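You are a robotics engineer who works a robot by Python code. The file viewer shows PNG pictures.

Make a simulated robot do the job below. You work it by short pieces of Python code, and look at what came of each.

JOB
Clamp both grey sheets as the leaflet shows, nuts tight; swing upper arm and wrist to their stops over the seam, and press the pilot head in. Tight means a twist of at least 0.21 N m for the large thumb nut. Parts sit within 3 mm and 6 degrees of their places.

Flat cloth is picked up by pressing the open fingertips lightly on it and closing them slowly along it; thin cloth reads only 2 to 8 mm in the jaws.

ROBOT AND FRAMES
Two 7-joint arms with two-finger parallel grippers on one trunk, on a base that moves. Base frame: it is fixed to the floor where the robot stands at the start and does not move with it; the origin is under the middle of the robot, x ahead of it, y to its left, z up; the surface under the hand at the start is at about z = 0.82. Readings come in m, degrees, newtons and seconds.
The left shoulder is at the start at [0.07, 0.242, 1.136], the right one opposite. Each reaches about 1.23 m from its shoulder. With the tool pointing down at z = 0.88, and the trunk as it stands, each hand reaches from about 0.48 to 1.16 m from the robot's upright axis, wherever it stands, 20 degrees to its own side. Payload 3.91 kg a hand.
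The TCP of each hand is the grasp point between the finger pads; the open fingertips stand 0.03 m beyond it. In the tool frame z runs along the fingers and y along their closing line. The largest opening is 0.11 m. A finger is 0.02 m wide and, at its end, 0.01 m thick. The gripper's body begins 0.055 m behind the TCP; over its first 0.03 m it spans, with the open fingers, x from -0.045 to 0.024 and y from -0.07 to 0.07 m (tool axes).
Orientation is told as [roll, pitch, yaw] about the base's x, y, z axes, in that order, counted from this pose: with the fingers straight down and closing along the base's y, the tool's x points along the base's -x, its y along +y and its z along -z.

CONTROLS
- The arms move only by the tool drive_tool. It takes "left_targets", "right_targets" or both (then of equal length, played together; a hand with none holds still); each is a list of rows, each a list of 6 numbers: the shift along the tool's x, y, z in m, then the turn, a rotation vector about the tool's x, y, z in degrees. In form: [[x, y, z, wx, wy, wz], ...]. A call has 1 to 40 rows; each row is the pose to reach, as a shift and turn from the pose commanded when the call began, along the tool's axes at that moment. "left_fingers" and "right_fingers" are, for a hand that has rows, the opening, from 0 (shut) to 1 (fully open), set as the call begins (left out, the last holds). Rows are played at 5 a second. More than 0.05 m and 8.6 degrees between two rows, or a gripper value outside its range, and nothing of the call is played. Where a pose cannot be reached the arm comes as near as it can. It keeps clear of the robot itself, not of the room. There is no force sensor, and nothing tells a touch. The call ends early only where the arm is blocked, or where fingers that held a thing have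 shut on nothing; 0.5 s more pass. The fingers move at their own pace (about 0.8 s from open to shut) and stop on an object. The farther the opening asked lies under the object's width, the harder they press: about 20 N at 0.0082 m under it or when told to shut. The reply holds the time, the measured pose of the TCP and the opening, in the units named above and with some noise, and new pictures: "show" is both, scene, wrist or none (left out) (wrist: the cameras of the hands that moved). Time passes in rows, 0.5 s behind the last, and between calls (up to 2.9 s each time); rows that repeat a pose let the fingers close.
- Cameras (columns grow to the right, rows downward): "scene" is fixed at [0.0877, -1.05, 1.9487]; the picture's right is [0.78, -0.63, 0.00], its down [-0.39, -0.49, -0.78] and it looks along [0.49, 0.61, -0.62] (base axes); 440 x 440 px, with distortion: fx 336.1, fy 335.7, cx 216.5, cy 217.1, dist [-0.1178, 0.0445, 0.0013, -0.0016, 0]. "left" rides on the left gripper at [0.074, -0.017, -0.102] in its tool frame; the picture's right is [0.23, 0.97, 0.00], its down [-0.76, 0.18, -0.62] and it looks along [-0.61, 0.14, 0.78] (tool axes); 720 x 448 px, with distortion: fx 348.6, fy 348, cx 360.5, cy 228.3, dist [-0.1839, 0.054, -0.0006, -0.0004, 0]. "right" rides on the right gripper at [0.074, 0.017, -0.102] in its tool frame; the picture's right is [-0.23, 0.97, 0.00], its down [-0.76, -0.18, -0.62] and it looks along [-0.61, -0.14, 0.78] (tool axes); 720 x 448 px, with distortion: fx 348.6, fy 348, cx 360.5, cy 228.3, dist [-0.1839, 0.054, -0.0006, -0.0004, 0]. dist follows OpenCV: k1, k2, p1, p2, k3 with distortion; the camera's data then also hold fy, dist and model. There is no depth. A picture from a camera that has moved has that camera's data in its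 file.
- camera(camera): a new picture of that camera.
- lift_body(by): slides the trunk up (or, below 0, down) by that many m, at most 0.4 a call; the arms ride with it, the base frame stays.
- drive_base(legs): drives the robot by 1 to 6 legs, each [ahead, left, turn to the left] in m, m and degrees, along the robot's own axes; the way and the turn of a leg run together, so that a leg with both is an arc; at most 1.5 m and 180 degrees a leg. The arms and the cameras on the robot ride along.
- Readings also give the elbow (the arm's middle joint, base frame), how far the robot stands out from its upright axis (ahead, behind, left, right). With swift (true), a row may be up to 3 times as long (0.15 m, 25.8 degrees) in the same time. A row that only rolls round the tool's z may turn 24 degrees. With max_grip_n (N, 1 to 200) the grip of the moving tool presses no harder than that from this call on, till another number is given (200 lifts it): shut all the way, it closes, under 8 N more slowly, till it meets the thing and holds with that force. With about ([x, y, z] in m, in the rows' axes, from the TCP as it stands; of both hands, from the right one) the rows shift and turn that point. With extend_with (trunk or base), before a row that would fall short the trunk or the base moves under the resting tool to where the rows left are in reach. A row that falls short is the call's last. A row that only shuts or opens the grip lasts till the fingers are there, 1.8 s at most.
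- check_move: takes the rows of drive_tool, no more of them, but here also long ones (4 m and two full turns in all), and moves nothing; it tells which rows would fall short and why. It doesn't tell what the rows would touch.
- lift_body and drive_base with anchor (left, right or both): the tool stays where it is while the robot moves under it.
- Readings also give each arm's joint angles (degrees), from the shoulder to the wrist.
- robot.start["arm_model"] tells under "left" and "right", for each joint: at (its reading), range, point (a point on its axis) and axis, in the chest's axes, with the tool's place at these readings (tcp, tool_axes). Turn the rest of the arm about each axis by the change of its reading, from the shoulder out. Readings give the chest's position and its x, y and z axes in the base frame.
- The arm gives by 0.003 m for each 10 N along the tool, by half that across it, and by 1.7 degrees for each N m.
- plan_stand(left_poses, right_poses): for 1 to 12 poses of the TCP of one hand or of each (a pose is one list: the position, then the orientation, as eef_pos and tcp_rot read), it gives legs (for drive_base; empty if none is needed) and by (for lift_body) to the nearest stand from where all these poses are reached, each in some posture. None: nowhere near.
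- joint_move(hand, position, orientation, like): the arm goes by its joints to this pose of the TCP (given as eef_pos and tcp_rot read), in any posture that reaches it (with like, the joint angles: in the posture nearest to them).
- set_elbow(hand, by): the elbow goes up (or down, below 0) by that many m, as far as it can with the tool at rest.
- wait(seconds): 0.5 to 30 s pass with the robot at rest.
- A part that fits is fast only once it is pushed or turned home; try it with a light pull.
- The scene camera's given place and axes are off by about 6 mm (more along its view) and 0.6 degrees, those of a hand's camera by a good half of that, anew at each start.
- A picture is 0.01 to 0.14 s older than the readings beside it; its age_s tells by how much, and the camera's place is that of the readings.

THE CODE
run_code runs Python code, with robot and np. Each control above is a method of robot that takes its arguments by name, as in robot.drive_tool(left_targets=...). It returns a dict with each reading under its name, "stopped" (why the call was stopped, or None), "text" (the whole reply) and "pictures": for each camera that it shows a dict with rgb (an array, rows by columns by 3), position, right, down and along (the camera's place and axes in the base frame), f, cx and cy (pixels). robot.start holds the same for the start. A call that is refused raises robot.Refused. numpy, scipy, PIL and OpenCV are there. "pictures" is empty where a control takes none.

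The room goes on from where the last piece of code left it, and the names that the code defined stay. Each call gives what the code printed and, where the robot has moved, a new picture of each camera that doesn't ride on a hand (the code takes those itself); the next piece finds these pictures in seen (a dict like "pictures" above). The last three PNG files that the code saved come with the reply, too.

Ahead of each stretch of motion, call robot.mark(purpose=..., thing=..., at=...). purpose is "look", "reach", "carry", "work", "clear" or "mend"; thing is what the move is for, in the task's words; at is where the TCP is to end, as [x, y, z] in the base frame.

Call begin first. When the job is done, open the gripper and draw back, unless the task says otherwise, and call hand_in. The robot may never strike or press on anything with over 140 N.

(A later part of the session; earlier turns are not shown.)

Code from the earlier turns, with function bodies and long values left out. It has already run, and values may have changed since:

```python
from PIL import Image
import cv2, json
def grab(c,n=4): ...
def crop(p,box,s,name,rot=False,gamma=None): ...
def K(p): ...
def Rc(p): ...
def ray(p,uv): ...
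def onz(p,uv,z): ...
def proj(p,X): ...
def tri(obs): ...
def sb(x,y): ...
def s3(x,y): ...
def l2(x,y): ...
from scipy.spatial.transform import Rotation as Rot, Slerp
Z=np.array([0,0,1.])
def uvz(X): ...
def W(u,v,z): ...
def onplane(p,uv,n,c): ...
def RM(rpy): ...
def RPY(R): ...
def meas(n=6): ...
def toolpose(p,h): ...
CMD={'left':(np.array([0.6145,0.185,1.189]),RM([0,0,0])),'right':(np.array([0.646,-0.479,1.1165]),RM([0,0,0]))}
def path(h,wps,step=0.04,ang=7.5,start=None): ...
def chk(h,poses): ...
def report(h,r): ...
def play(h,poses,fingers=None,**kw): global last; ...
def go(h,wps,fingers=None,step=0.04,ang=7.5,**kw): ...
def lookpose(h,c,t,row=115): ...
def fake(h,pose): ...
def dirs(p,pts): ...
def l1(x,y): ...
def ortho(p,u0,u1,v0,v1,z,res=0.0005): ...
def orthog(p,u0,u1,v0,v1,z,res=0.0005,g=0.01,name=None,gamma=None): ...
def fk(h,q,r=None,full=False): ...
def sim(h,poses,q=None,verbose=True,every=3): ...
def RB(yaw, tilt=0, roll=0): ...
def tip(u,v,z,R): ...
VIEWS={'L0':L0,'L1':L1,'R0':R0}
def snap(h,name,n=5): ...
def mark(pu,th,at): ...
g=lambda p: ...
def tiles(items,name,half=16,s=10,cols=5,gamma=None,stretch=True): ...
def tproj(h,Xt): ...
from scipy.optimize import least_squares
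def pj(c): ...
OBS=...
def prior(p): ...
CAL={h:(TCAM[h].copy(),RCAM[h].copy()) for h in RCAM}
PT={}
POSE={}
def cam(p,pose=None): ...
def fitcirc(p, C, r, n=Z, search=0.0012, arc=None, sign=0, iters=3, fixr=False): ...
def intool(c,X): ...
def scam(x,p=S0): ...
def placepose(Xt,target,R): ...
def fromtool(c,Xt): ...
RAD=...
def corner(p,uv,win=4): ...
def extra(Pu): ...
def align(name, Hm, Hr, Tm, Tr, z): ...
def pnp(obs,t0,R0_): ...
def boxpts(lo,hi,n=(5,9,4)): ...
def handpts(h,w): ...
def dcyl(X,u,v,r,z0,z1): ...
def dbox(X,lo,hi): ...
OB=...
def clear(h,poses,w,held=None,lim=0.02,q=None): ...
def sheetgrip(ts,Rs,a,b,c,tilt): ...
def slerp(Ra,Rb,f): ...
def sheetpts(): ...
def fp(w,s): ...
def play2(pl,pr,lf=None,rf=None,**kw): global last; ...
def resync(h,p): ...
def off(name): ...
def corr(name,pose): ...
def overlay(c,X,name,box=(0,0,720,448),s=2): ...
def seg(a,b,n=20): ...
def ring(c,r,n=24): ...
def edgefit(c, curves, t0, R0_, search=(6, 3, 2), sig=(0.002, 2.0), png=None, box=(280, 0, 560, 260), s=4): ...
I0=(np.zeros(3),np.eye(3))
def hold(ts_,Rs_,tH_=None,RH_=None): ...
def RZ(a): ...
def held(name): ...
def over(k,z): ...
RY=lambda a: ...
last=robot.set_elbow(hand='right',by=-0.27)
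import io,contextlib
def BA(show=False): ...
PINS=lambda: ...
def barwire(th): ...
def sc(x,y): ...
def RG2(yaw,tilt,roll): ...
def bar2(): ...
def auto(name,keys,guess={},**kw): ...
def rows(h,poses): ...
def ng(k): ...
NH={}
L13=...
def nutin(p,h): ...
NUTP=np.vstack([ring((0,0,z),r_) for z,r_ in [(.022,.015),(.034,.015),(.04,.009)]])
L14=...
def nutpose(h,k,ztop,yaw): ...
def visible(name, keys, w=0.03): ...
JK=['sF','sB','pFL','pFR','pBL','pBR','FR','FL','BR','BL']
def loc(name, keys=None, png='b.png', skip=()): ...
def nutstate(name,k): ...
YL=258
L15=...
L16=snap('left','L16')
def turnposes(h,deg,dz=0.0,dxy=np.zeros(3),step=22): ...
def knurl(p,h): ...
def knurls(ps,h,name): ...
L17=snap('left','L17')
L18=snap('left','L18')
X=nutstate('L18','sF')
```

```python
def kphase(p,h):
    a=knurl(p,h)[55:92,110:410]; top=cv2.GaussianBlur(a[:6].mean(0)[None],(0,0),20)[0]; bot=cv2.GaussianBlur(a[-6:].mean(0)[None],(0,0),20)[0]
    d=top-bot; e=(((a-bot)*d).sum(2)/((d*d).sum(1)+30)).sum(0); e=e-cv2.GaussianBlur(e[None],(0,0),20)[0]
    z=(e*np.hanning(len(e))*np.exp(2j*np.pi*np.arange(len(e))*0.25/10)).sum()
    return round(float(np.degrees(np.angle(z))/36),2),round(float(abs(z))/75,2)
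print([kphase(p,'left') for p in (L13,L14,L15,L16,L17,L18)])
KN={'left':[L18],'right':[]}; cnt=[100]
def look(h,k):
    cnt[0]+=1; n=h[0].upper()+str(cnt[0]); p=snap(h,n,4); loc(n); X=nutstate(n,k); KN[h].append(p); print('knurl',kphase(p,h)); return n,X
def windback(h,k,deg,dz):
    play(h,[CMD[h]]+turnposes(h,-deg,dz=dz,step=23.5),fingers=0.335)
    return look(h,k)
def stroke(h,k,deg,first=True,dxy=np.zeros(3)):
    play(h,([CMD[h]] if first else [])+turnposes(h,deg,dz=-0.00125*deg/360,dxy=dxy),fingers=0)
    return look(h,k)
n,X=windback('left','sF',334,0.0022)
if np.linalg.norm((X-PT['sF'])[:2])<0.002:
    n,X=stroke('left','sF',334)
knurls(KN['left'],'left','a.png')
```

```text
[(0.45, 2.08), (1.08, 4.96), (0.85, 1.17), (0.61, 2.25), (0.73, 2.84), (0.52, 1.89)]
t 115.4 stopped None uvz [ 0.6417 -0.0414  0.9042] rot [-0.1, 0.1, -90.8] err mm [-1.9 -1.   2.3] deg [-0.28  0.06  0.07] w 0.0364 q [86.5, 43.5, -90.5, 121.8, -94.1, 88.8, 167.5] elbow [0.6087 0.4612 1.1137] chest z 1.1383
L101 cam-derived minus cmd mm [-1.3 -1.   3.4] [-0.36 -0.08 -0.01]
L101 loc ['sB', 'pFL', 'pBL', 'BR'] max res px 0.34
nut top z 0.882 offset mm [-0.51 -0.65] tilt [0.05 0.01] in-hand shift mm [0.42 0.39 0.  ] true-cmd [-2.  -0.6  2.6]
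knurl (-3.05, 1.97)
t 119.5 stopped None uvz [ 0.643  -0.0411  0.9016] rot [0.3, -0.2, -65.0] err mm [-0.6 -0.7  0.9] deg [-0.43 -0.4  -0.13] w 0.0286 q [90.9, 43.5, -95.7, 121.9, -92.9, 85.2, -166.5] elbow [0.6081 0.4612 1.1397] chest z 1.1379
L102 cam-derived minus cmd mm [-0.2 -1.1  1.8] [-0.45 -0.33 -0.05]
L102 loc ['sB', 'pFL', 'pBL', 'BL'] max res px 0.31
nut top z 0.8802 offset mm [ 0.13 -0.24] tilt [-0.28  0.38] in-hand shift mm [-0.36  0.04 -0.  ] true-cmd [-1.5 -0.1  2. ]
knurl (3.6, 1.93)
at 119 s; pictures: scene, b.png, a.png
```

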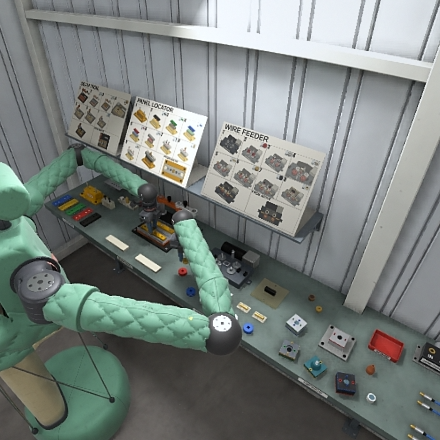

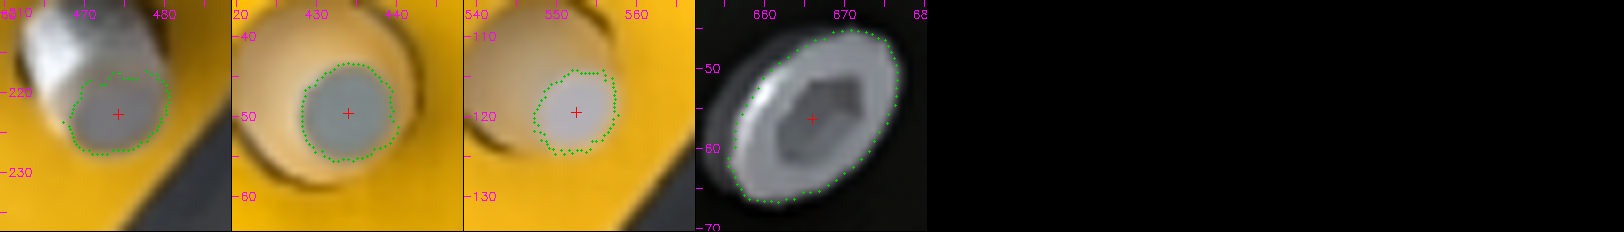

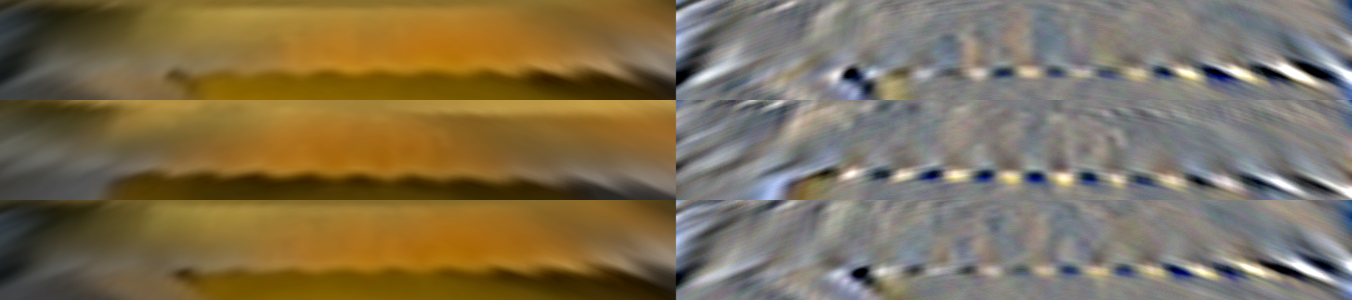

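```python
def axisz(n,k):
    p=VIEWS[n]; h=p['hand']; C,_=nutin(p,h); t,R=POSE[n]; o=cam(n)['position']; d=t+R@C-o
    s=((PT[k]-o)[:2]@d[:2])/(d[:2]@d[:2]); return round((o+s*d)[2],4)
print([axisz(n,'sF') for n in ['L16','L17','L18','L101','L102']])
def quiet(f,*a,**k):
    with contextlib.redirect_stdout(io.StringIO()) as s: r=f(*a,**k)
    if last['stopped']: print(s.getvalue()); raise RuntimeError('stopped')
    return r
def brief(tag,h,k,n,X):
    p=VIEWS[n]; t,R=POSE[n]
    print(tag,n,'nut z',axisz(n,k),'hand',round(X[2],4),'off',np.round(uvz(X-PT[k])[:2]*1000,1),'dz',round(off(n)[2]*1000,1),'twist',round(Rot.from_matrix(R@p['cmd'][1].T).as_rotvec(degrees=True)[2],2),'knurl',kphase(p,h),'w',p['w'],'q7',last[h+'_joint angles'][6],'elbow',np.round(uvz(last[h+'_elbow']),3))
def cycle(h,k,back,fwd,dz=0.0):
    n,X=quiet(windback,h,k,back,dz); brief('back',h,k,n,X)
    assert np.linalg.norm((X-PT[k])[:2])<0.0022
    quiet(play,h,[CMD[h]],fingers=0); n,X=quiet(look,h,k); brief('shut',h,k,n,X)
    for f in fwd:
        n,X=quiet(stroke,h,k,f,first=False); brief('turn %d'%f,h,k,n,X)
cycle('left','sF',334,[334])
knurls(KN['left'][-3:],'left','a.png')
```

```text
[np.float64(0.8836), np.float64(0.8825), np.float64(0.8821), np.float64(0.8825), np.float64(0.8812)]
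back L103 nut z 0.8811 hand 0.8792 off [-0.3  0.2] dz 1.0 twist 0.42 knurl (-0.5, 3.45) w 0.0365 q7 167.8 elbow [0.607 0.462 1.112]
shut L104 nut z 0.8813 hand 0.88 off [0.1 0.4] dz 1.8 twist -0.01 knurl (-3.3, 2.92) w 0.0288 q7 167.3 elbow [0.609 0.46  1.113]
turn 334 L105 nut z 0.88 hand 0.8785 off [0.1 0.5] dz 1.5 twist -0.07 knurl (2.98, 2.99) w 0.0284 q7 -166.5 elbow [0.612 0.46  1.139]
at 128 s; pictures: scene, b.png, a.png
```

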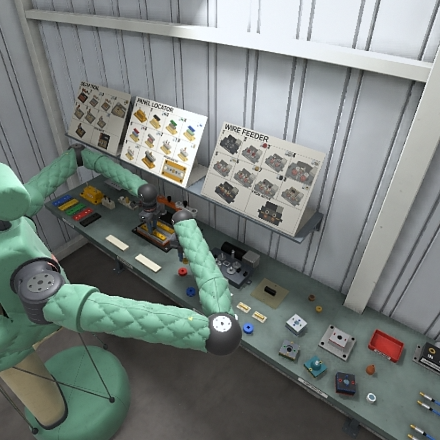

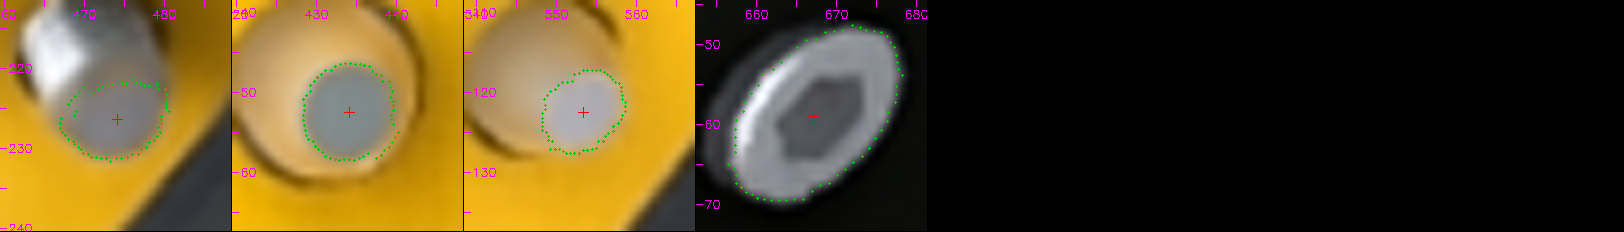

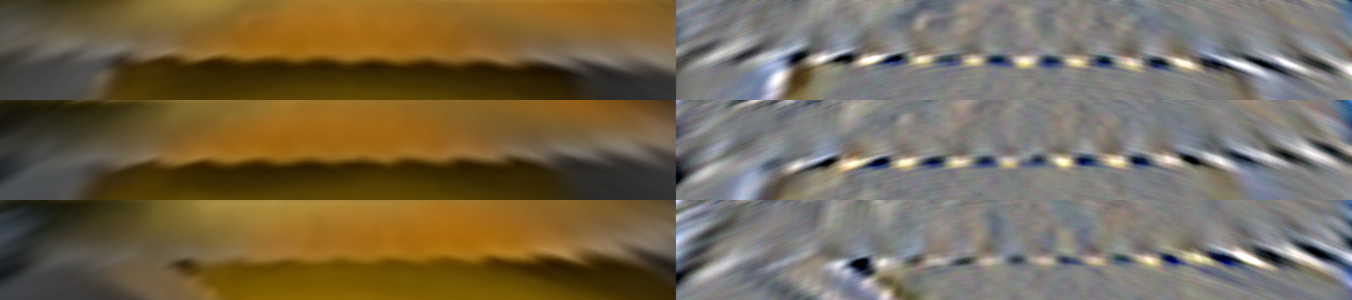

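```python
cycle('left','sF',334,[167,167],dz=0.0005)
knurls(KN['left'][-4:],'left','a.png')
```

```text
back L106 nut z 0.88 hand 0.8787 off [0.5 0.2] dz 1.1 twist 0.26 knurl (-3.9, 2.81) w 0.0368 q7 167.7 elbow [0.607 0.459 1.108]
shut L107 nut z 0.88 hand 0.8792 off [ 0.  -0.2] dz 1.7 twist -0.09 knurl (-2.49, 1.96) w 0.0288 q7 167.2 elbow [0.607 0.459 1.108]
turn 167 L108 nut z 0.879 hand 0.8783 off [ 0. -0.] dz 1.4 twist -0.02 knurl (-3.44, 3.67) w 0.0287 q7 0.4 elbow [0.609 0.46  1.124]
turn 167 L109 nut z 0.8789 hand 0.8782 off [ 0.1 -0.3] dz 1.8 twist -0.27 knurl (4.43, 1.19) w 0.0288 q7 -166.9 elbow [0.609 0.462 1.14 ]
at 136 s; pictures: scene, b.png, a.png
```

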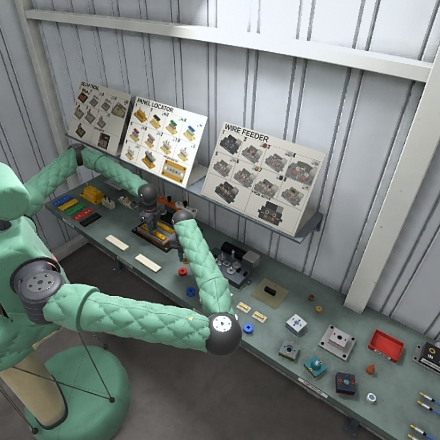

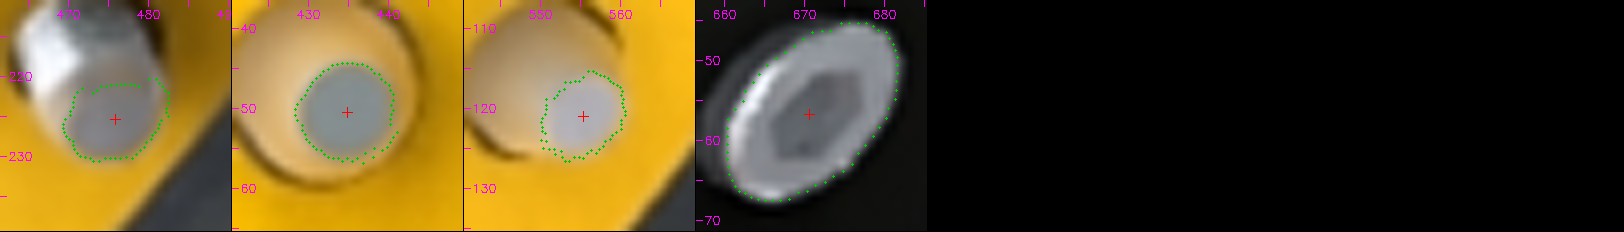

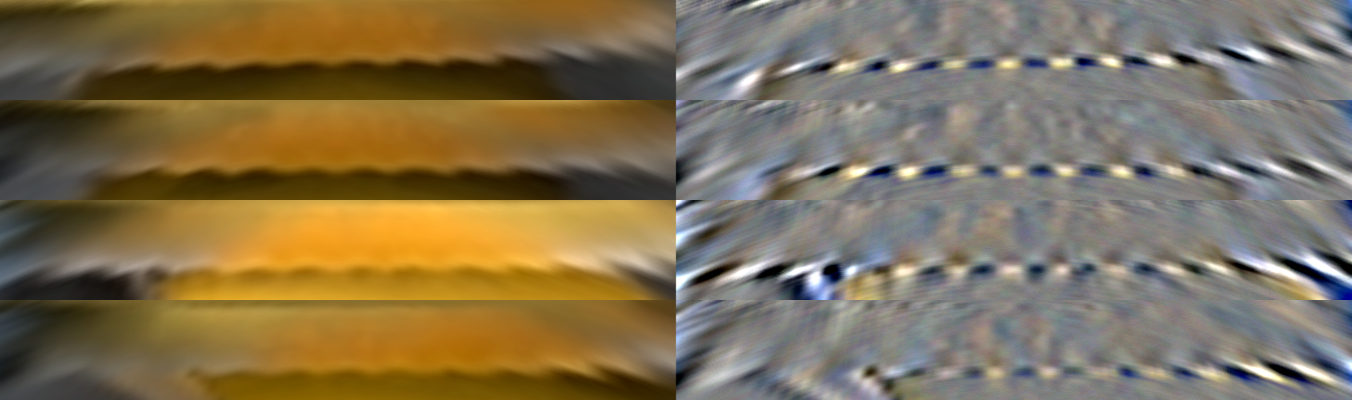

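```python
def texshift(pa,pb,h):
    def tx(p):
        a=knurl(p,h)[18:58,100:420]; a=np.log(a[...,:2].mean(2)+5); return cv2.GaussianBlur(a,(0,0),sigmaX=3,sigmaY=2)-cv2.GaussianBlur(a,(0,0),sigmaX=16,sigmaY=2)
    A,B=tx(pa),tx(pb); r=cv2.matchTemplate(A,B[4:-4,70:-70],cv2.TM_CCOEFF_NORMED); i=np.unravel_index(r.argmax(),r.shape); return round(float(r.max()),2),(i[1]-70)*0.25
print([texshift(a,b,'left') for a,b in zip(KN['left'][:-1],KN['left'][1:])])
cycle('left','sF',334,[107,107],dz=0.0003)
print([texshift(a,b,'left') for a,b in zip(KN['left'][-4:-1],KN['left'][-3:])])
knurls(KN['left'][-4:],'left','a.png')
```

```text
[(0.44, np.float64(-15.5)), (0.3, np.float64(6.75)), (0.41, np.float64(15.0)), (0.68, np.float64(3.0)), (0.59, np.float64(-6.25)), (0.47, np.float64(16.0)), (0.61, np.float64(-1.75)), (0.54, np.float64(-7.5)), (0.49, np.float64(13.5))]
back L110 nut z 0.8789 hand 0.8785 off [0.1 0.2] dz 1.8 twist 0.18 knurl (-1.85, 1.98) w 0.0366 q7 167.5 elbow [0.609 0.461 1.111]
shut L111 nut z 0.8788 hand 0.8785 off [0.3 0.5] dz 1.8 twist 0.4 knurl (-2.1, 2.3) w 0.0287 q7 167.6 elbow [0.609 0.461 1.111]
turn 107 L112 nut z 0.8781 hand 0.8781 off [ 0.6 -0.6] dz 1.8 twist 0.07 knurl (-2.36, 1.73) w 0.0287 q7 60.5 elbow [0.607 0.464 1.122]
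turn 107 L113 nut z 0.8785 hand 0.8779 off [0.8 0.6] dz 2.0 twist 0.39 knurl (1.93, 1.49) w 0.0293 q7 -46.3 elbow [0.611 0.46  1.128]
[(0.85, np.float64(0.25)), (0.44, np.float64(10.0)), (0.46, np.float64(8.25))]
at 144 s; pictures: scene, b.png, a.png
```

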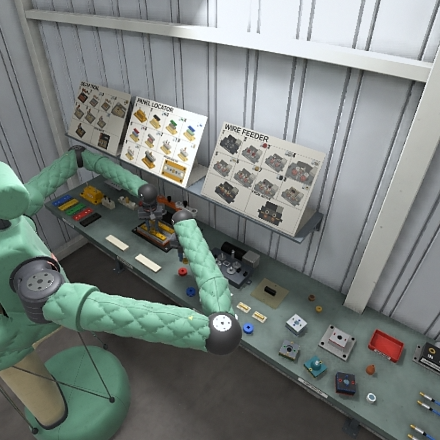

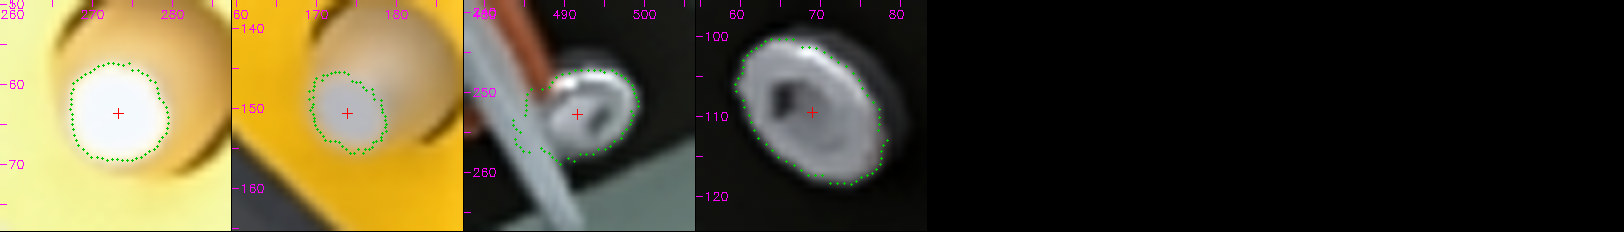

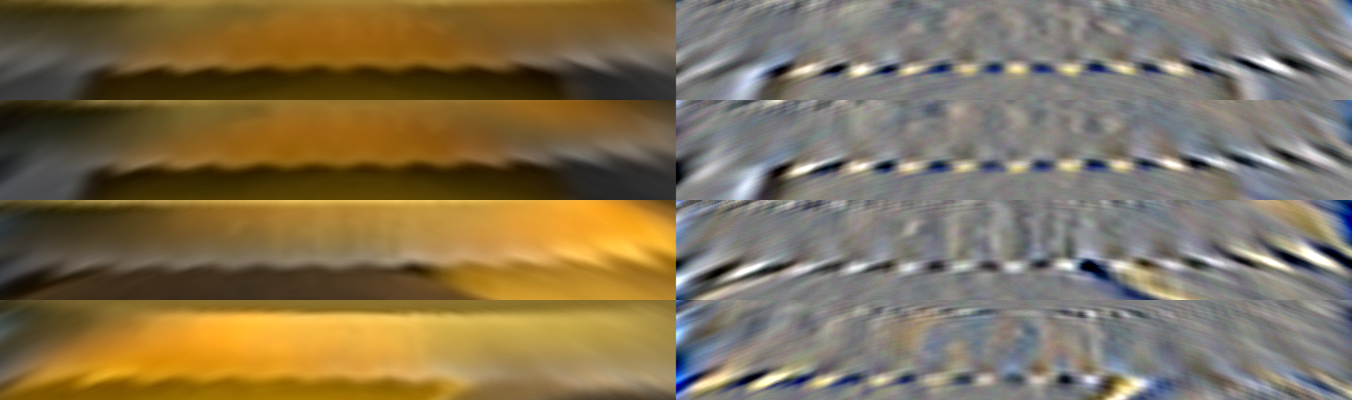

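```python
def kworld(n,k):
    # knurl phase in the fixed frame (period 10 degrees), about the nut's own centre
    p=VIEWS[n]; h=p['hand']; c=cam(n); C,_=nutin(p,h); t,R=POSE[n]; o=c['position']; d=t+R@C-o
    C=o+d*((NUTZ[k]-o[2])/d[2]); a0=np.degrees(np.arctan2(o[1]-C[1],o[0]-C[0]))
    th=np.radians(a0+np.arange(-37.5,37.5,0.25)); zs=np.arange(0.008,0.0154,0.0002)
    X=C+np.stack([0.0147*np.cos(th)[None]+0*zs[:,None],0.0147*np.sin(th)[None]+0*zs[:,None],-zs[:,None]+0*th[None]],2)
    uv=proj(c,X.reshape(-1,3)).reshape(len(zs),len(th),2).astype(np.float32); a=cv2.remap(p['rgb'],uv[...,0],uv[...,1],cv2.INTER_CUBIC).astype(np.float32)
    top=cv2.GaussianBlur(a[:6].mean(0)[None],(0,0),20)[0]; bot=cv2.GaussianBlur(a[-6:].mean(0)[None],(0,0),20)[0]
    d=top-bot; e=(((a-bot)*d).sum(2)/((d*d).sum(1)+30)).sum(0); e=e-cv2.GaussianBlur(e[None],(0,0),20)[0]
    z=(e*np.hanning(len(e))*np.exp(36j*th)).sum(); return round(float(np.degrees(np.angle(z))/36),1)
NUTZ={'sF':0.8783,'sB':0.8783}
print([kworld(n,'sF') for n in ['L109','L110','L111','L112','L113']])
for f in (14,14):
    quiet(play,'left',turnposes('left',f,step=7)); n,X=quiet(look,'left','sF'); brief('turn',"left",'sF',n,X); print('world phase',kworld(n,'sF'),np.round((nutin(VIEWS[n],'left')[0]-NH['left'][0])*1000,1))
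Image.fromarray(np.hstack([cv2.resize(p['rgb'][130:240,310:420],None,fx=4,fy=4,interpolation=cv2.INTER_CUBIC) for p in KN['left'][-4:]])).save('a.png')
```

```text
[2.0, 2.2, 2.1, -4.7, -4.2]
turn L114 nut z 0.8785 hand 0.8777 off [0.4 0.1] dz 1.8 twist 0.17 knurl (-2.52, 2.21) w 0.029 q7 -60.5 elbow [0.61  0.459 1.13 ]
world phase -4.8 [-0.1 -0.1 -0. ]
turn L115 nut z 0.8785 hand 0.8776 off [0.4 0.1] dz 1.7 twist 0.59 knurl (3.4, 0.8) w 0.0294 q7 -74.0 elbow [0.61  0.459 1.13 ]
world phase -4.1 [-0.1  0.  -0. ]
at 145 s; pictures: scene, b.png, a.png
```

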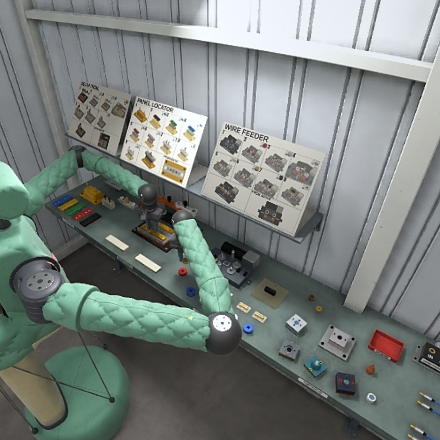

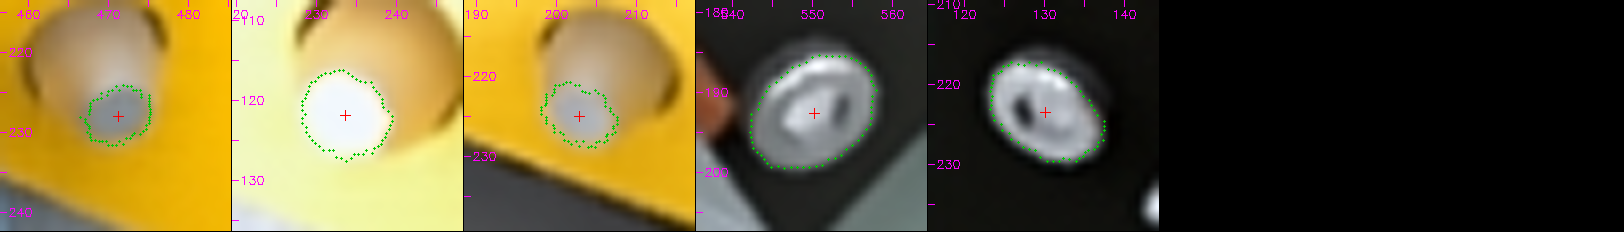

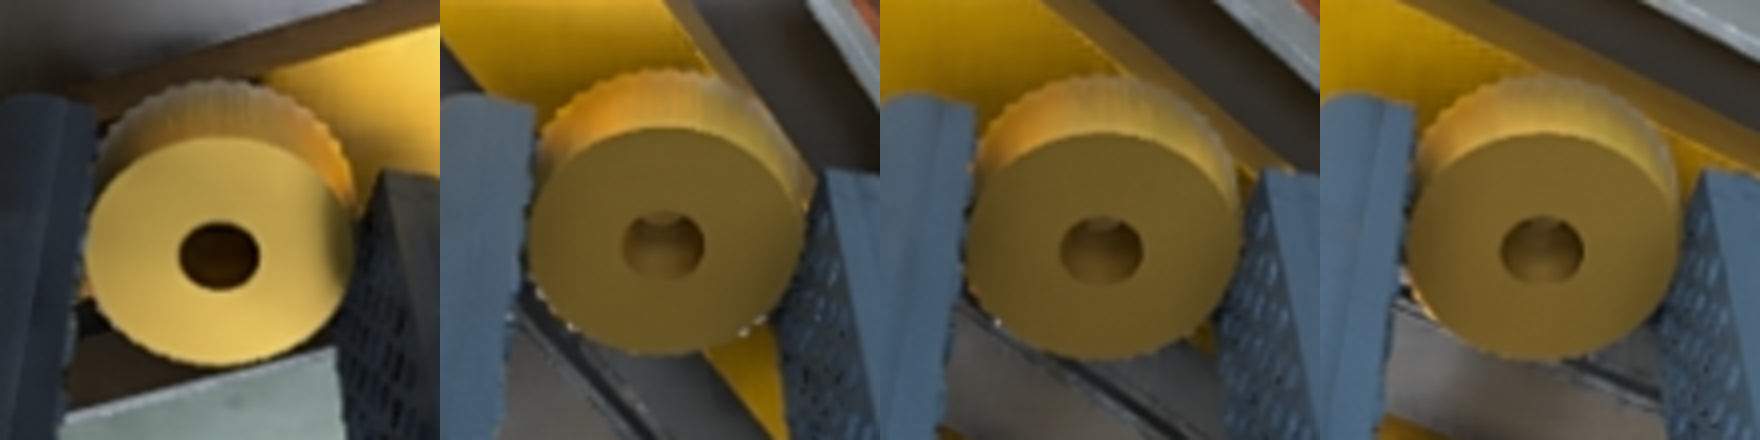

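```python
OB['nutF']=(dcyl,(.6423,-.0403,.015,.86,.879))
cur=CMD['left']; print(RPY(cur[1]))
pl=[cur]+path('left',[(cur[0]+Z*0.022,cur[1],0.022),tip(0.615,0.06,0.91,RB(70,12)),tip(0.62,0.19,0.93,RB(140,35))],step=0.035,ang=8.3)
clear('left',pl[1:],0.037)
YR=238
pr=path('right',[tip(0.575,-0.15,0.90,RB(228,0)),tip(0.68,-0.085,0.886,RB(YR,0)),tip(0.70,-0.058,0.885,RB(YR,0))],step=0.025)
q=clear('right',pr,0.029,held=NUTP)
p0=nutpose('right','sB',0.883,YR); clear('right',[(p0[0],p0[1]@RZ(a)) for a in range(0,340,15)],0.037,q=q)
pr=[CMD['right']]*4+pr
a=chk('left',pl);b=chk('right',pr+[p0]); print(len(pl),len(pr))
print(min(np.linalg.norm(pl[min(i,len(pl)-1)][0]-pr[min(i,len(pr)-1)][0]) for i in range(25)))
```

```text
[ 0.3552 -0.1336 27.1272]
clear: fing-nutF 12@0, forearm-shelf 13@4, neck-shelf 13@4, upper-shelf 14@0 | n 17 q [  83.   86.  -87.  143. -114.   58.   36.] elbow [0.32  0.728 1.133]
clear: held-sB 8@14, forearm-shelf 11@14, neck-shelf 12@12, held-pFR 12@11, held-barB 14@14, fing-sB 17@14, held-pBR 18@12, held-barF 18@11, fing-nutF 19@12, fing-pBR 19@13, held-flF 19@9, held-flB 19@14 | n 15 q [  85.   20.  -88.  102.   86.  -91. -169.] elbow [ 0.488 -0.511  1.1  ]
clear: camera-knob2 9@5, fing-flB 10@6, fing-barB 14@4, fing-sB 15@12, fing-nutF 15@11, body-hub 16@20, forearm-shelf 20@0 | n 23 q [  71.   16.  -73.  101.   74. -104.  159.] elbow [ 0.481 -0.474  0.982]
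every row is in reach
right hand would fall short: row 13, 14, 15, 16, 17, 18, 19, 20 (row 13: the arm would meet the other arm; short by 0.016 m and 1.0 degrees; the last pose is in reach with the trunk moved by -0.25 m; with extend_with the robot looks for a place from which the rows are in reach)
18 19
0.26414805986740375
at 145 s; pictures: scene
```

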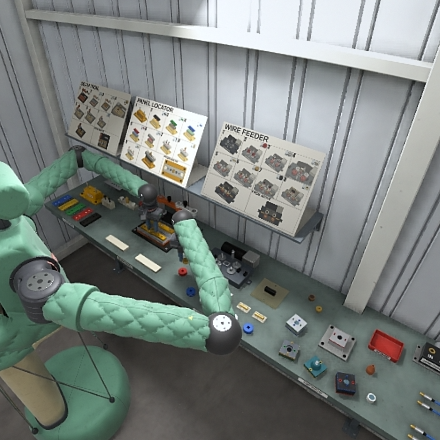

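```python
pl=[cur]+path('left',[(cur[0]+Z*0.02,cur[1],0.022),tip(0.615,0.06,0.905,RB(65,12)),tip(0.635,0.20,0.925,RB(125,35))],step=0.035,ang=8.3)
clear('left',pl[1:],0.037)
YR=236
pr=[CMD['right']]*4+path('right',[tip(0.575,-0.15,0.90,RB(228,0)),tip(0.68,-0.085,0.886,RB(YR,0)),tip(0.70,-0.058,0.885,RB(YR,0))],step=0.025)
n_=max(len(pl),len(pr)); pl+= [pl[-1]]*(n_-len(pl)); pr+=[pr[-1]]*(n_-len(pr))
r=robot.check_move(left_targets=rows('left',pl),right_targets=rows('right',pr)); print(r['text'])
if 'every row' in r['text']:
    mark('clear','large thumb nut',pl[-1][0])
    play('left',pl[:1],fingers=0.335)
    mark('carry','second large thumb nut',over('sB',0.905))
    play2(pl[1:],pr[1:])
    n,X=look('right','sB'); crop(VIEWS[n],(0,0,720,448),2,'a.png')
    go('right',[corr(n,nutpose('right','sB',0.8885,YR))],step=0.01)
    n,X=look('right','sB')
```

```text
clear: fing-nutF 10@0, upper-shelf 14@0, forearm-shelf 15@4, neck-shelf 15@4 | n 16 q [  82.   87.  -87.  138. -100.   52.   11.] elbow [0.307 0.733 1.134]
every row is in reach
t 145.9 stopped None uvz [ 0.6436 -0.0407  0.8991] rot [0.2, -0.1, 27.2] err mm [ 0.  -0.4  0.7] deg [-0.15 -0.04  0.07] w 0.0371 q [88.7, 43.4, -93.8, 121.6, -93.8, 86.7, -74.6] elbow [0.6103 0.4587 1.1302] chest z 1.1408
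t 146.9 stopped stopped in row 3 (left hand): the arm was blocked; the commanded pose is now the measured one uvz [ 0.638  -0.0353  0.9191] rot [0.2, 0.5, 29.7] err mm [  12.9 -249.4  -30.5] deg [  39.89   -4.   -104.82] w 0.0371 q [90.0, 44.1, -93.2, 122.3, -91.7, 87.2, -72.1] elbow [0.6059 0.4673 1.1405] chest z 1.1415
t 146.9 stopped stopped in row 3 (left hand): the arm was blocked; the commanded pose is now the measured one uvz [ 0.5616 -0.331   0.9371] rot [-0.1, -0.1, -141.7] err mm [-138.4 -273.    22.1] deg [ -0.02   0.14 -30.9 ] w 0.0286 q [85.9, 53.6, -86.3, 125.3, 87.9, -91.7, -146.6] elbow [ 0.2602 -0.7345  1.1196] chest z 1.1415
time: 146.9
left_eef_pos: [0.6292, 0.1113, 0.9191]
left_tcp_rot: [0.2, 0.5, 29.7]
left_width: 0.0371
left_joint angles: [90.0, 44.1, -93.2, 122.3, -91.7, 87.2, -72.1]
left_elbow: [0.4832, 0.5933, 1.1405]
right_eef_pos: [0.6223, -0.194, 0.9371]
right_tcp_rot: [-0.1, -0.1, -141.7]
right_width: 0.0286
right_joint angles: [85.9, 53.6, -86.3, 125.3, 87.9, -91.7, -146.6]
right_elbow: [0.4211, -0.6557, 1.1196]
left joints allow a turn about the tool's z of: [90.0, -240.0]
right joints allow a turn about the tool's z of: [320.0, -20.0]
trunk travel left (down, up): [-0.586, 0.354]
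robot x, y, heading: [-0.0027, 0.0005, 0.2]
stands out: [0.717, 0.27, 0.672, 0.737]
chest position: [0.0109, -0.0002, 1.1415]
chest axes: [[1.0, 0.0003, -0.009], [-0.0003, 1.0, 0.0006], [0.009, -0.0006, 1.0]]
stopped in row 3 (left hand): the arm was blocked; the commanded pose is now the measured one
R116 cam-derived minus cmd mm [-140.  -272.2   22. ] [ -0.17   0.24 -31.01]
R116 loc ['FR'] max res px 0.03
nut top z 0.9106 offset mm [-114.7 -236.1] tilt [ 0.21 -0.06] in-hand shift mm [-0.03  0.01  0.  ] true-cmd [-112.1 -218.3   17.7]
knurl (0.08, 1.05)
t 150.8 stopped stopped in row 18 (right hand): the arm was blocked; the commanded pose is now the measured one uvz [ 0.6742 -0.2593  0.9248] rot [-1.2, -2.6, -125.1] err mm [-140.4 -437.5   31.9] deg [ -2.24   2.11 -39.2 ] w 0.0286 q [86.0, 38.3, -87.2, 109.2, 88.5, -93.4, -164.2] elbow [ 0.3717 -0.6522  1.1112] chest z 1.1407
time: 150.8
left_eef_pos: [0.6307, 0.1099, 0.9169]
left_tcp_rot: [0.2, 0.6, 29.6]
left_width: 0.0371
left_joint angles: [89.8, 44.3, -93.2, 122.0, -91.7, 87.1, -72.5]
left_elbow: [0.4842, 0.5942, 1.1384]
right_eef_pos: [0.7156, -0.0985, 0.9248]
right_tcp_rot: [-1.2, -2.6, -125.1]
right_width: 0.0286
right_joint angles: [86.0, 38.3, -87.2, 109.2, 88.5, -93.4, -164.2]
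right_elbow: [0.5108, -0.5501, 1.1112]
right joints allow a turn about the tool's z of: [330.0, 0.0]
trunk travel left (down, up): [-0.587, 0.353]
robot x, y, heading: [-0.0031, 0.0001, 0.1]
stands out: [0.803, 0.27, 0.672, 0.63]
chest position: [0.0094, -0.0024, 1.1407]
chest axes: [[1.0, -0.002, -0.0085], [0.0021, 1.0, 0.0022], [0.0085, -0.0022, 1.0]]
stopped in row 18 (right hand): the arm was blocked; the commanded pose is now the measured one
R117 cam-derived minus cmd mm [-140.7 -437.5   31.3] [ -2.29   2.29 -39.13]
R117 loc ['sF', 'pFR', 'pBR', 'FR', 'BR'] max res px 0.91
nut top z 0.895 offset mm [  -2.45 -132.52] tilt [1.98 0.18] in-hand shift mm [-0.03  0.01  0.  ] true-cmd [-113.7 -350.7   24.2]
knurl (-0.12, 2.43)
at 151 s; pictures: scene, a.png, b.png
```

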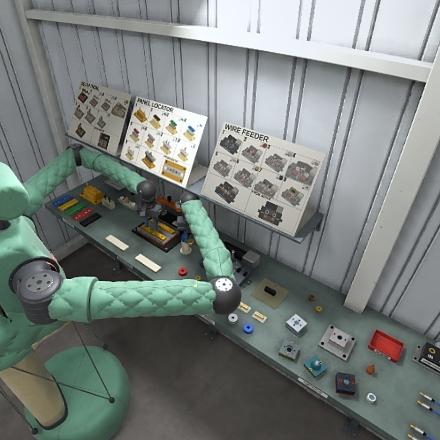

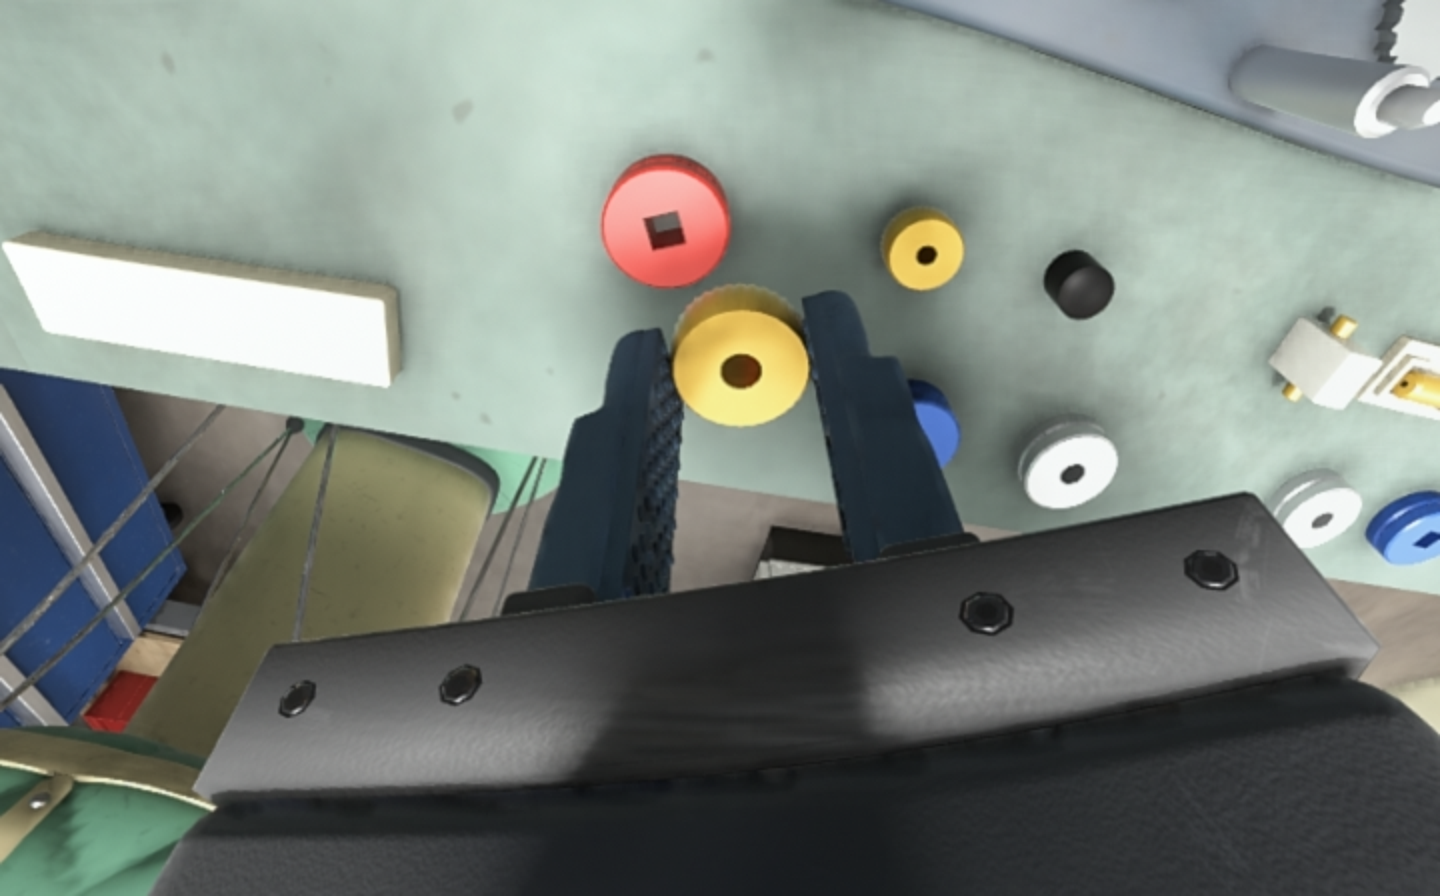

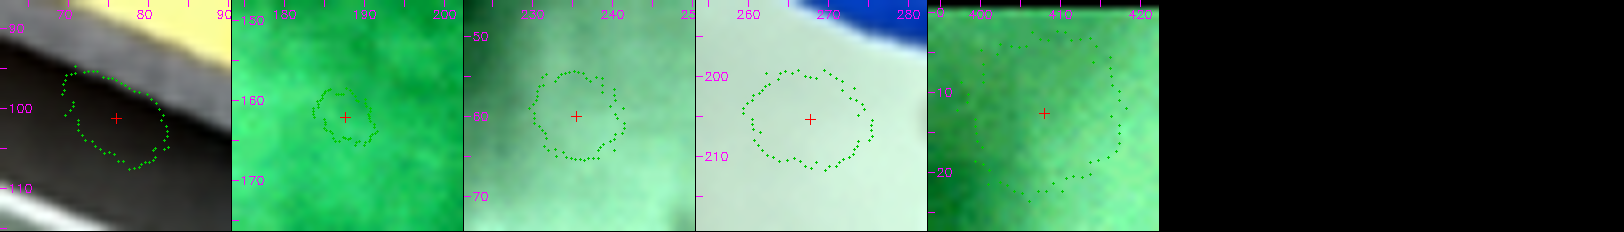

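```python
class Stopped(Exception): pass
_play,_play2=play,play2
def _after(hs):
    if last['stopped']:
        for h in hs: CMD[h]=(np.array(last[h+'_eef_pos']),RM(last[h+'_tcp_rot']))
        raise Stopped(last['stopped'])
def play(h,poses,fingers=None,**kw):
    r=_play(h,poses,fingers,**kw); _after([h]); return r
def play2(pl,pr,**kw):
    _play2(pl,pr,**kw); _after(['left','right'])
Ra=snap('right','Ra',3); La=snap('left','La',3)
print(uvz(toolpose(Ra,'right')[0]),RPY(toolpose(Ra,'right')[1]),uvz(toolpose(La,'left')[0]),RPY(toolpose(La,'left')[1]))
crop(Ra,(0,0,720,448),2,'a.png'); crop(La,(0,0,720,448),2,'b.png')
S5=grab('scene',6); crop(S5,(40,120,260,290),7,'c.png')
```

```text
Ra cam-derived minus cmd mm [-140.7 -437.5   31.3] [ -2.29   2.29 -39.13]
La cam-derived minus cmd mm [  15.9 -251.5  -31.2] [  39.95   -3.92 -104.94]
[ 0.6738 -0.2593  0.9241] [  -1.36     -2.6913 -125.0265] [ 0.641  -0.0374  0.9184] [ 0.3061  0.4678 29.6084]
at 151 s; pictures: a.png, b.png, c.png
```

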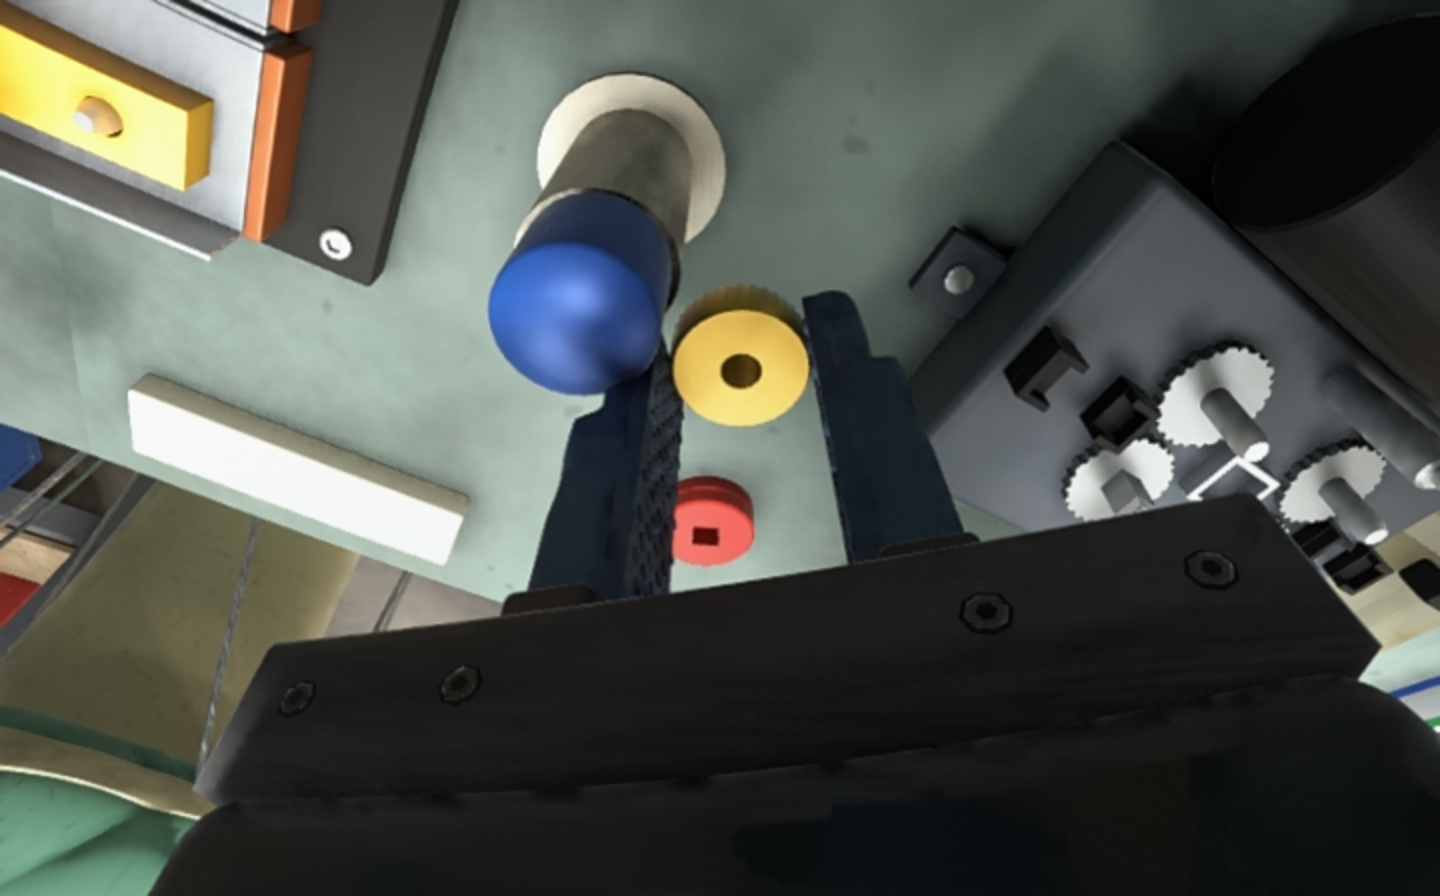

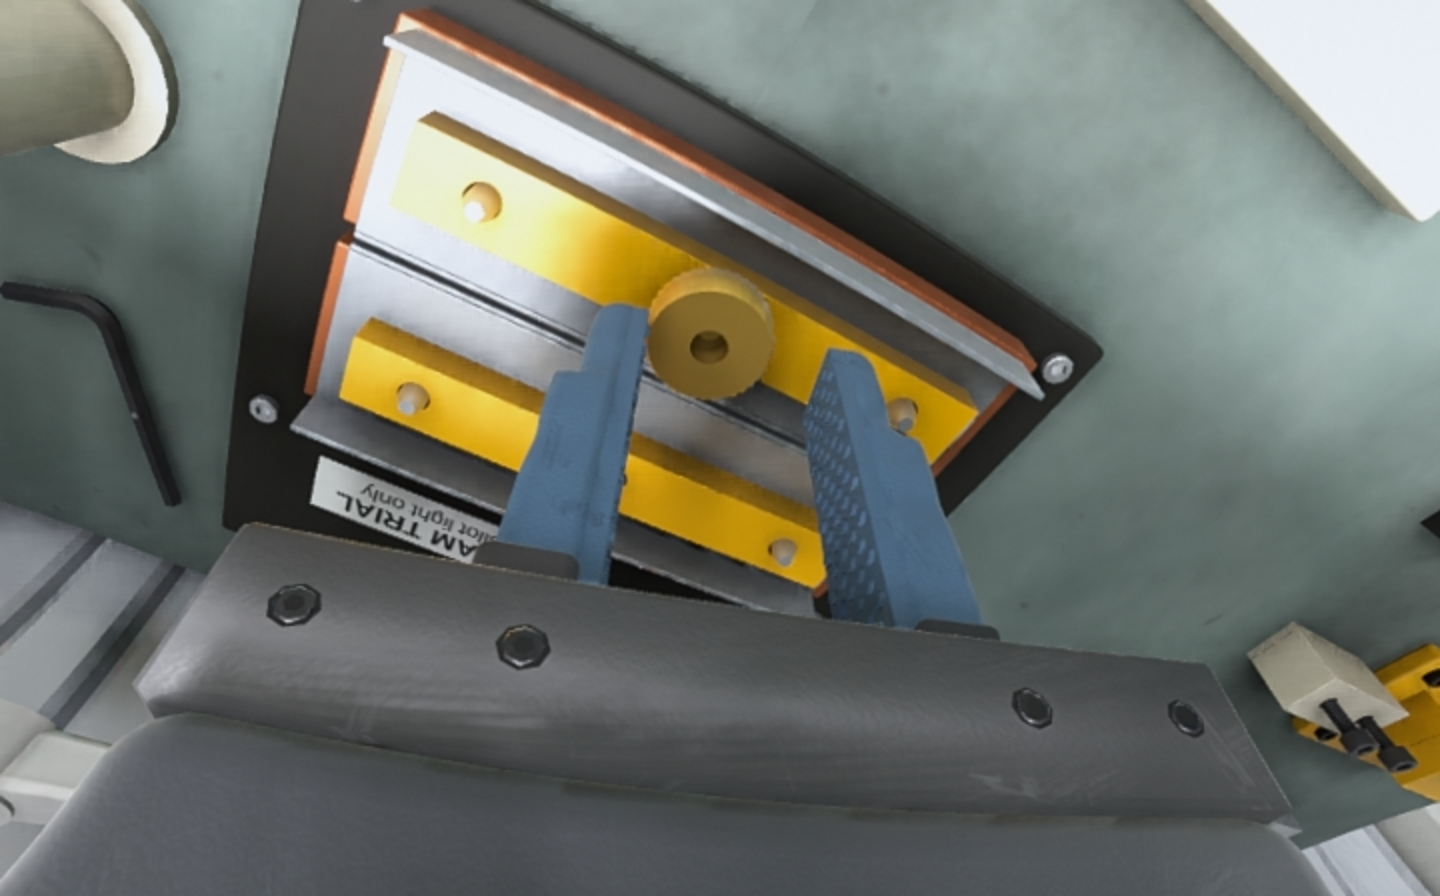

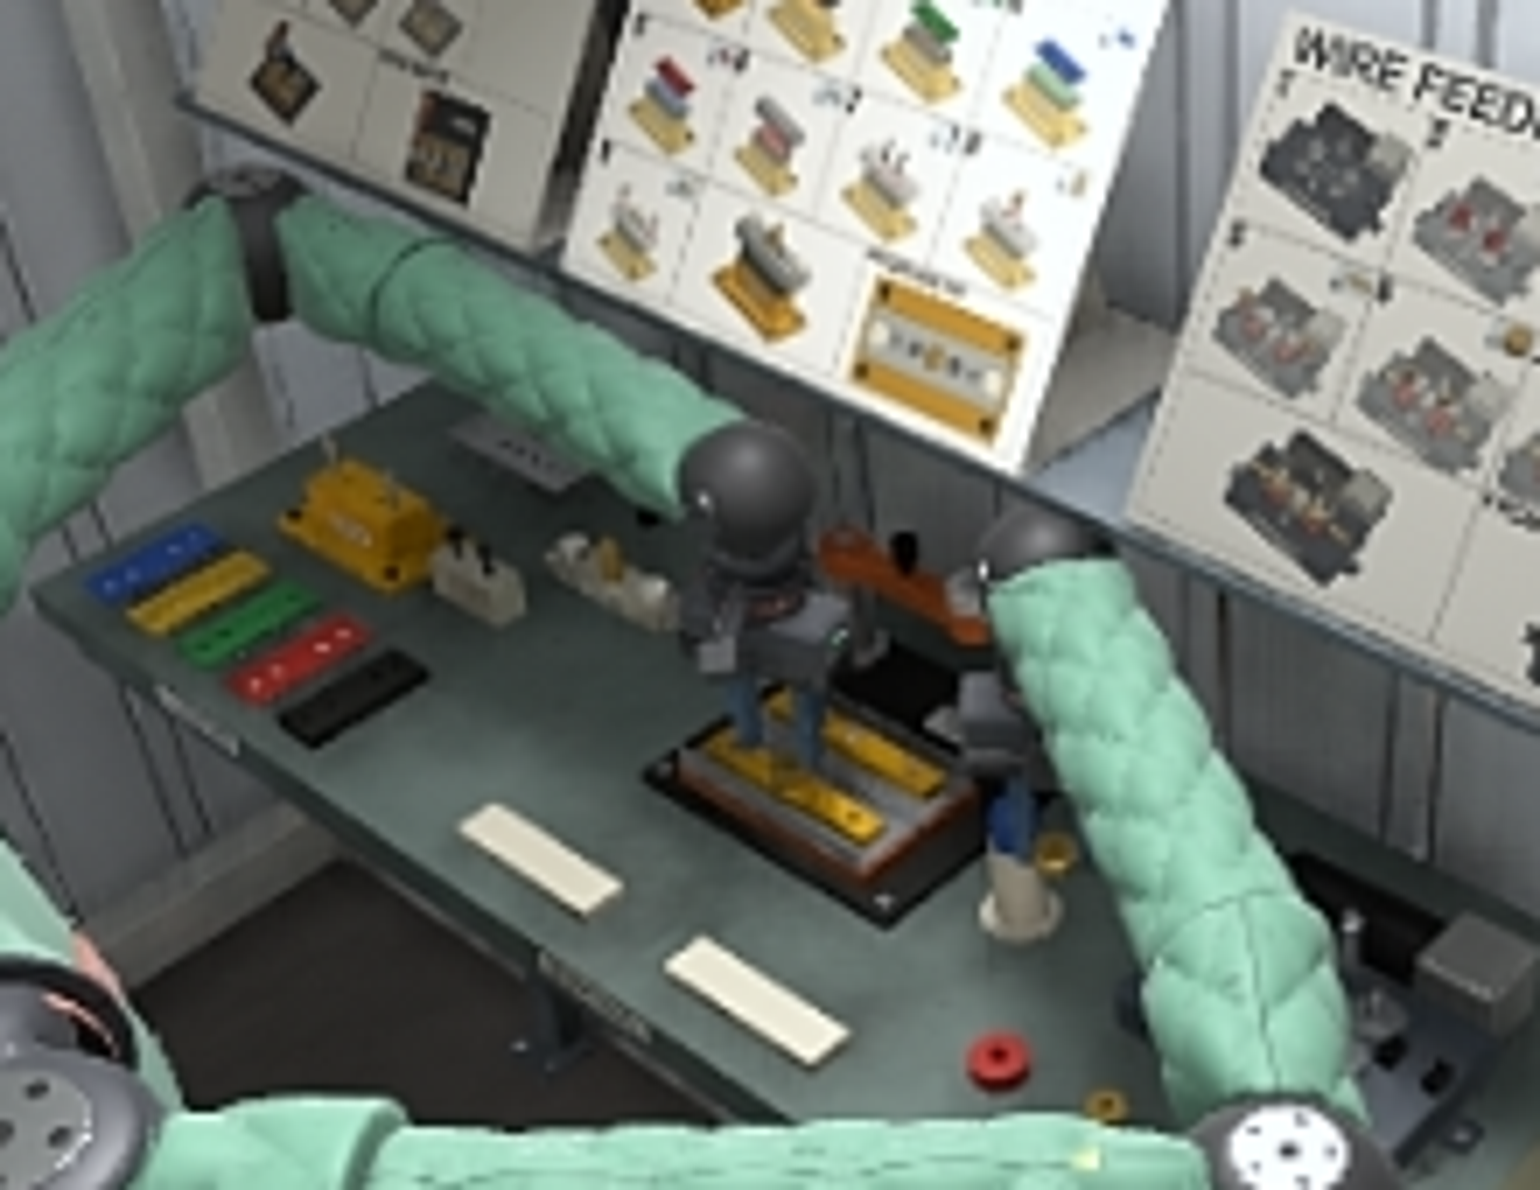

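```python
resync('left',La); resync('right',Ra)
c=cam('Ra'); C,r_,e=fitcirc(c,W(0.67,-0.23,0.823),0.026,search=0.005,arc=(-60,130)); print('stand now',uvz(C),r_)
C,r_,e=fitcirc(cam('R2'),W(0.67,-0.23,0.823),0.026,search=0.005,arc=(60,250)); print('stand before',uvz(C),r_)
OB['head']=(dcyl,(.673,-.226,.018,.82,.92))
pr=path('right',[tip(0.655,-0.283,0.897,RB(222,0)),tip(0.60,-0.28,0.90,RB(222,0))],step=0.015); clear('right',pr[1:],0.029,held=NUTP)
mark('mend','second large thumb nut',pr[-1][0]); play('right',pr)
pl=path('left',[tip(0.615,-0.02,0.893,RB(18,0))+(0.01,),tip(0.59,0.07,0.90,RB(60,8))+(0.025,),tip(0.635,0.20,0.925,RB(125,35))],step=0.03,ang=7); clear('left',pl,0.037)
mark('clear','large thumb nut',pl[-1][0]); play('left',pl)
Rb=snap('right','Rb',3); crop(Rb,(0,0,720,448),2,'a.png')
Lb=snap('left','Lb',3); crop(Lb,(0,0,720,448),2,'c.png')
```

```text
stand now [ 0.6715 -0.2252  0.823 ] 0.02718968277899035
stand before [ 0.6673 -0.227   0.823 ] 0.02099160023436015
clear: fing-feeder -8@1, held-feeder 2@1, forearm-shelf 4@0, neck-shelf 4@0, fing-head 13@0, forearm-leaf 17@0, neck-leaf 17@0, held-head 18@0 | n 6 q [  85.   46.  -87.  120.   87.  -91. -161.] elbow [ 0.322 -0.696  1.109]
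t 152.5 stopped None uvz [ 0.6003 -0.2802  0.9311] rot [0.1, 0.0, -125.0] err mm [ 0.3 -0.2  1.1] deg [-0.06 -0.08 -0.2 ] w 0.0286 q [85.6, 46.0, -86.5, 121.0, 86.9, -91.7, -160.2] elbow [ 0.3195 -0.6999  1.1134] chest z 1.1423
clear: fing-nutF 10@0, upper-shelf 16@0, forearm-shelf 19@0 | n 21 q [  83.   88.  -88.  138. -100.   52.   11.] elbow [0.307 0.733 1.136]
t 157.9 stopped None uvz [0.6226 0.2137 0.9507] rot [0.1, 35.5, 138.1] err mm [-2.5 -0.4  1.1] deg [-0.39 -0.32 -0.16] w 0.0371 q [83.9, 88.6, -88.4, 138.6, -99.8, 52.0, 10.5] elbow [0.2971 0.733  1.138 ] chest z 1.1417
Rb cam-derived minus cmd mm [-0.8  2.6  1.5] [-0.18  0.01 -0.26]
Lb cam-derived minus cmd mm [0.1 0.  1.5] [-0.34 -0.07 -0.2 ]
at 158 s; pictures: scene, a.png, c.png
```

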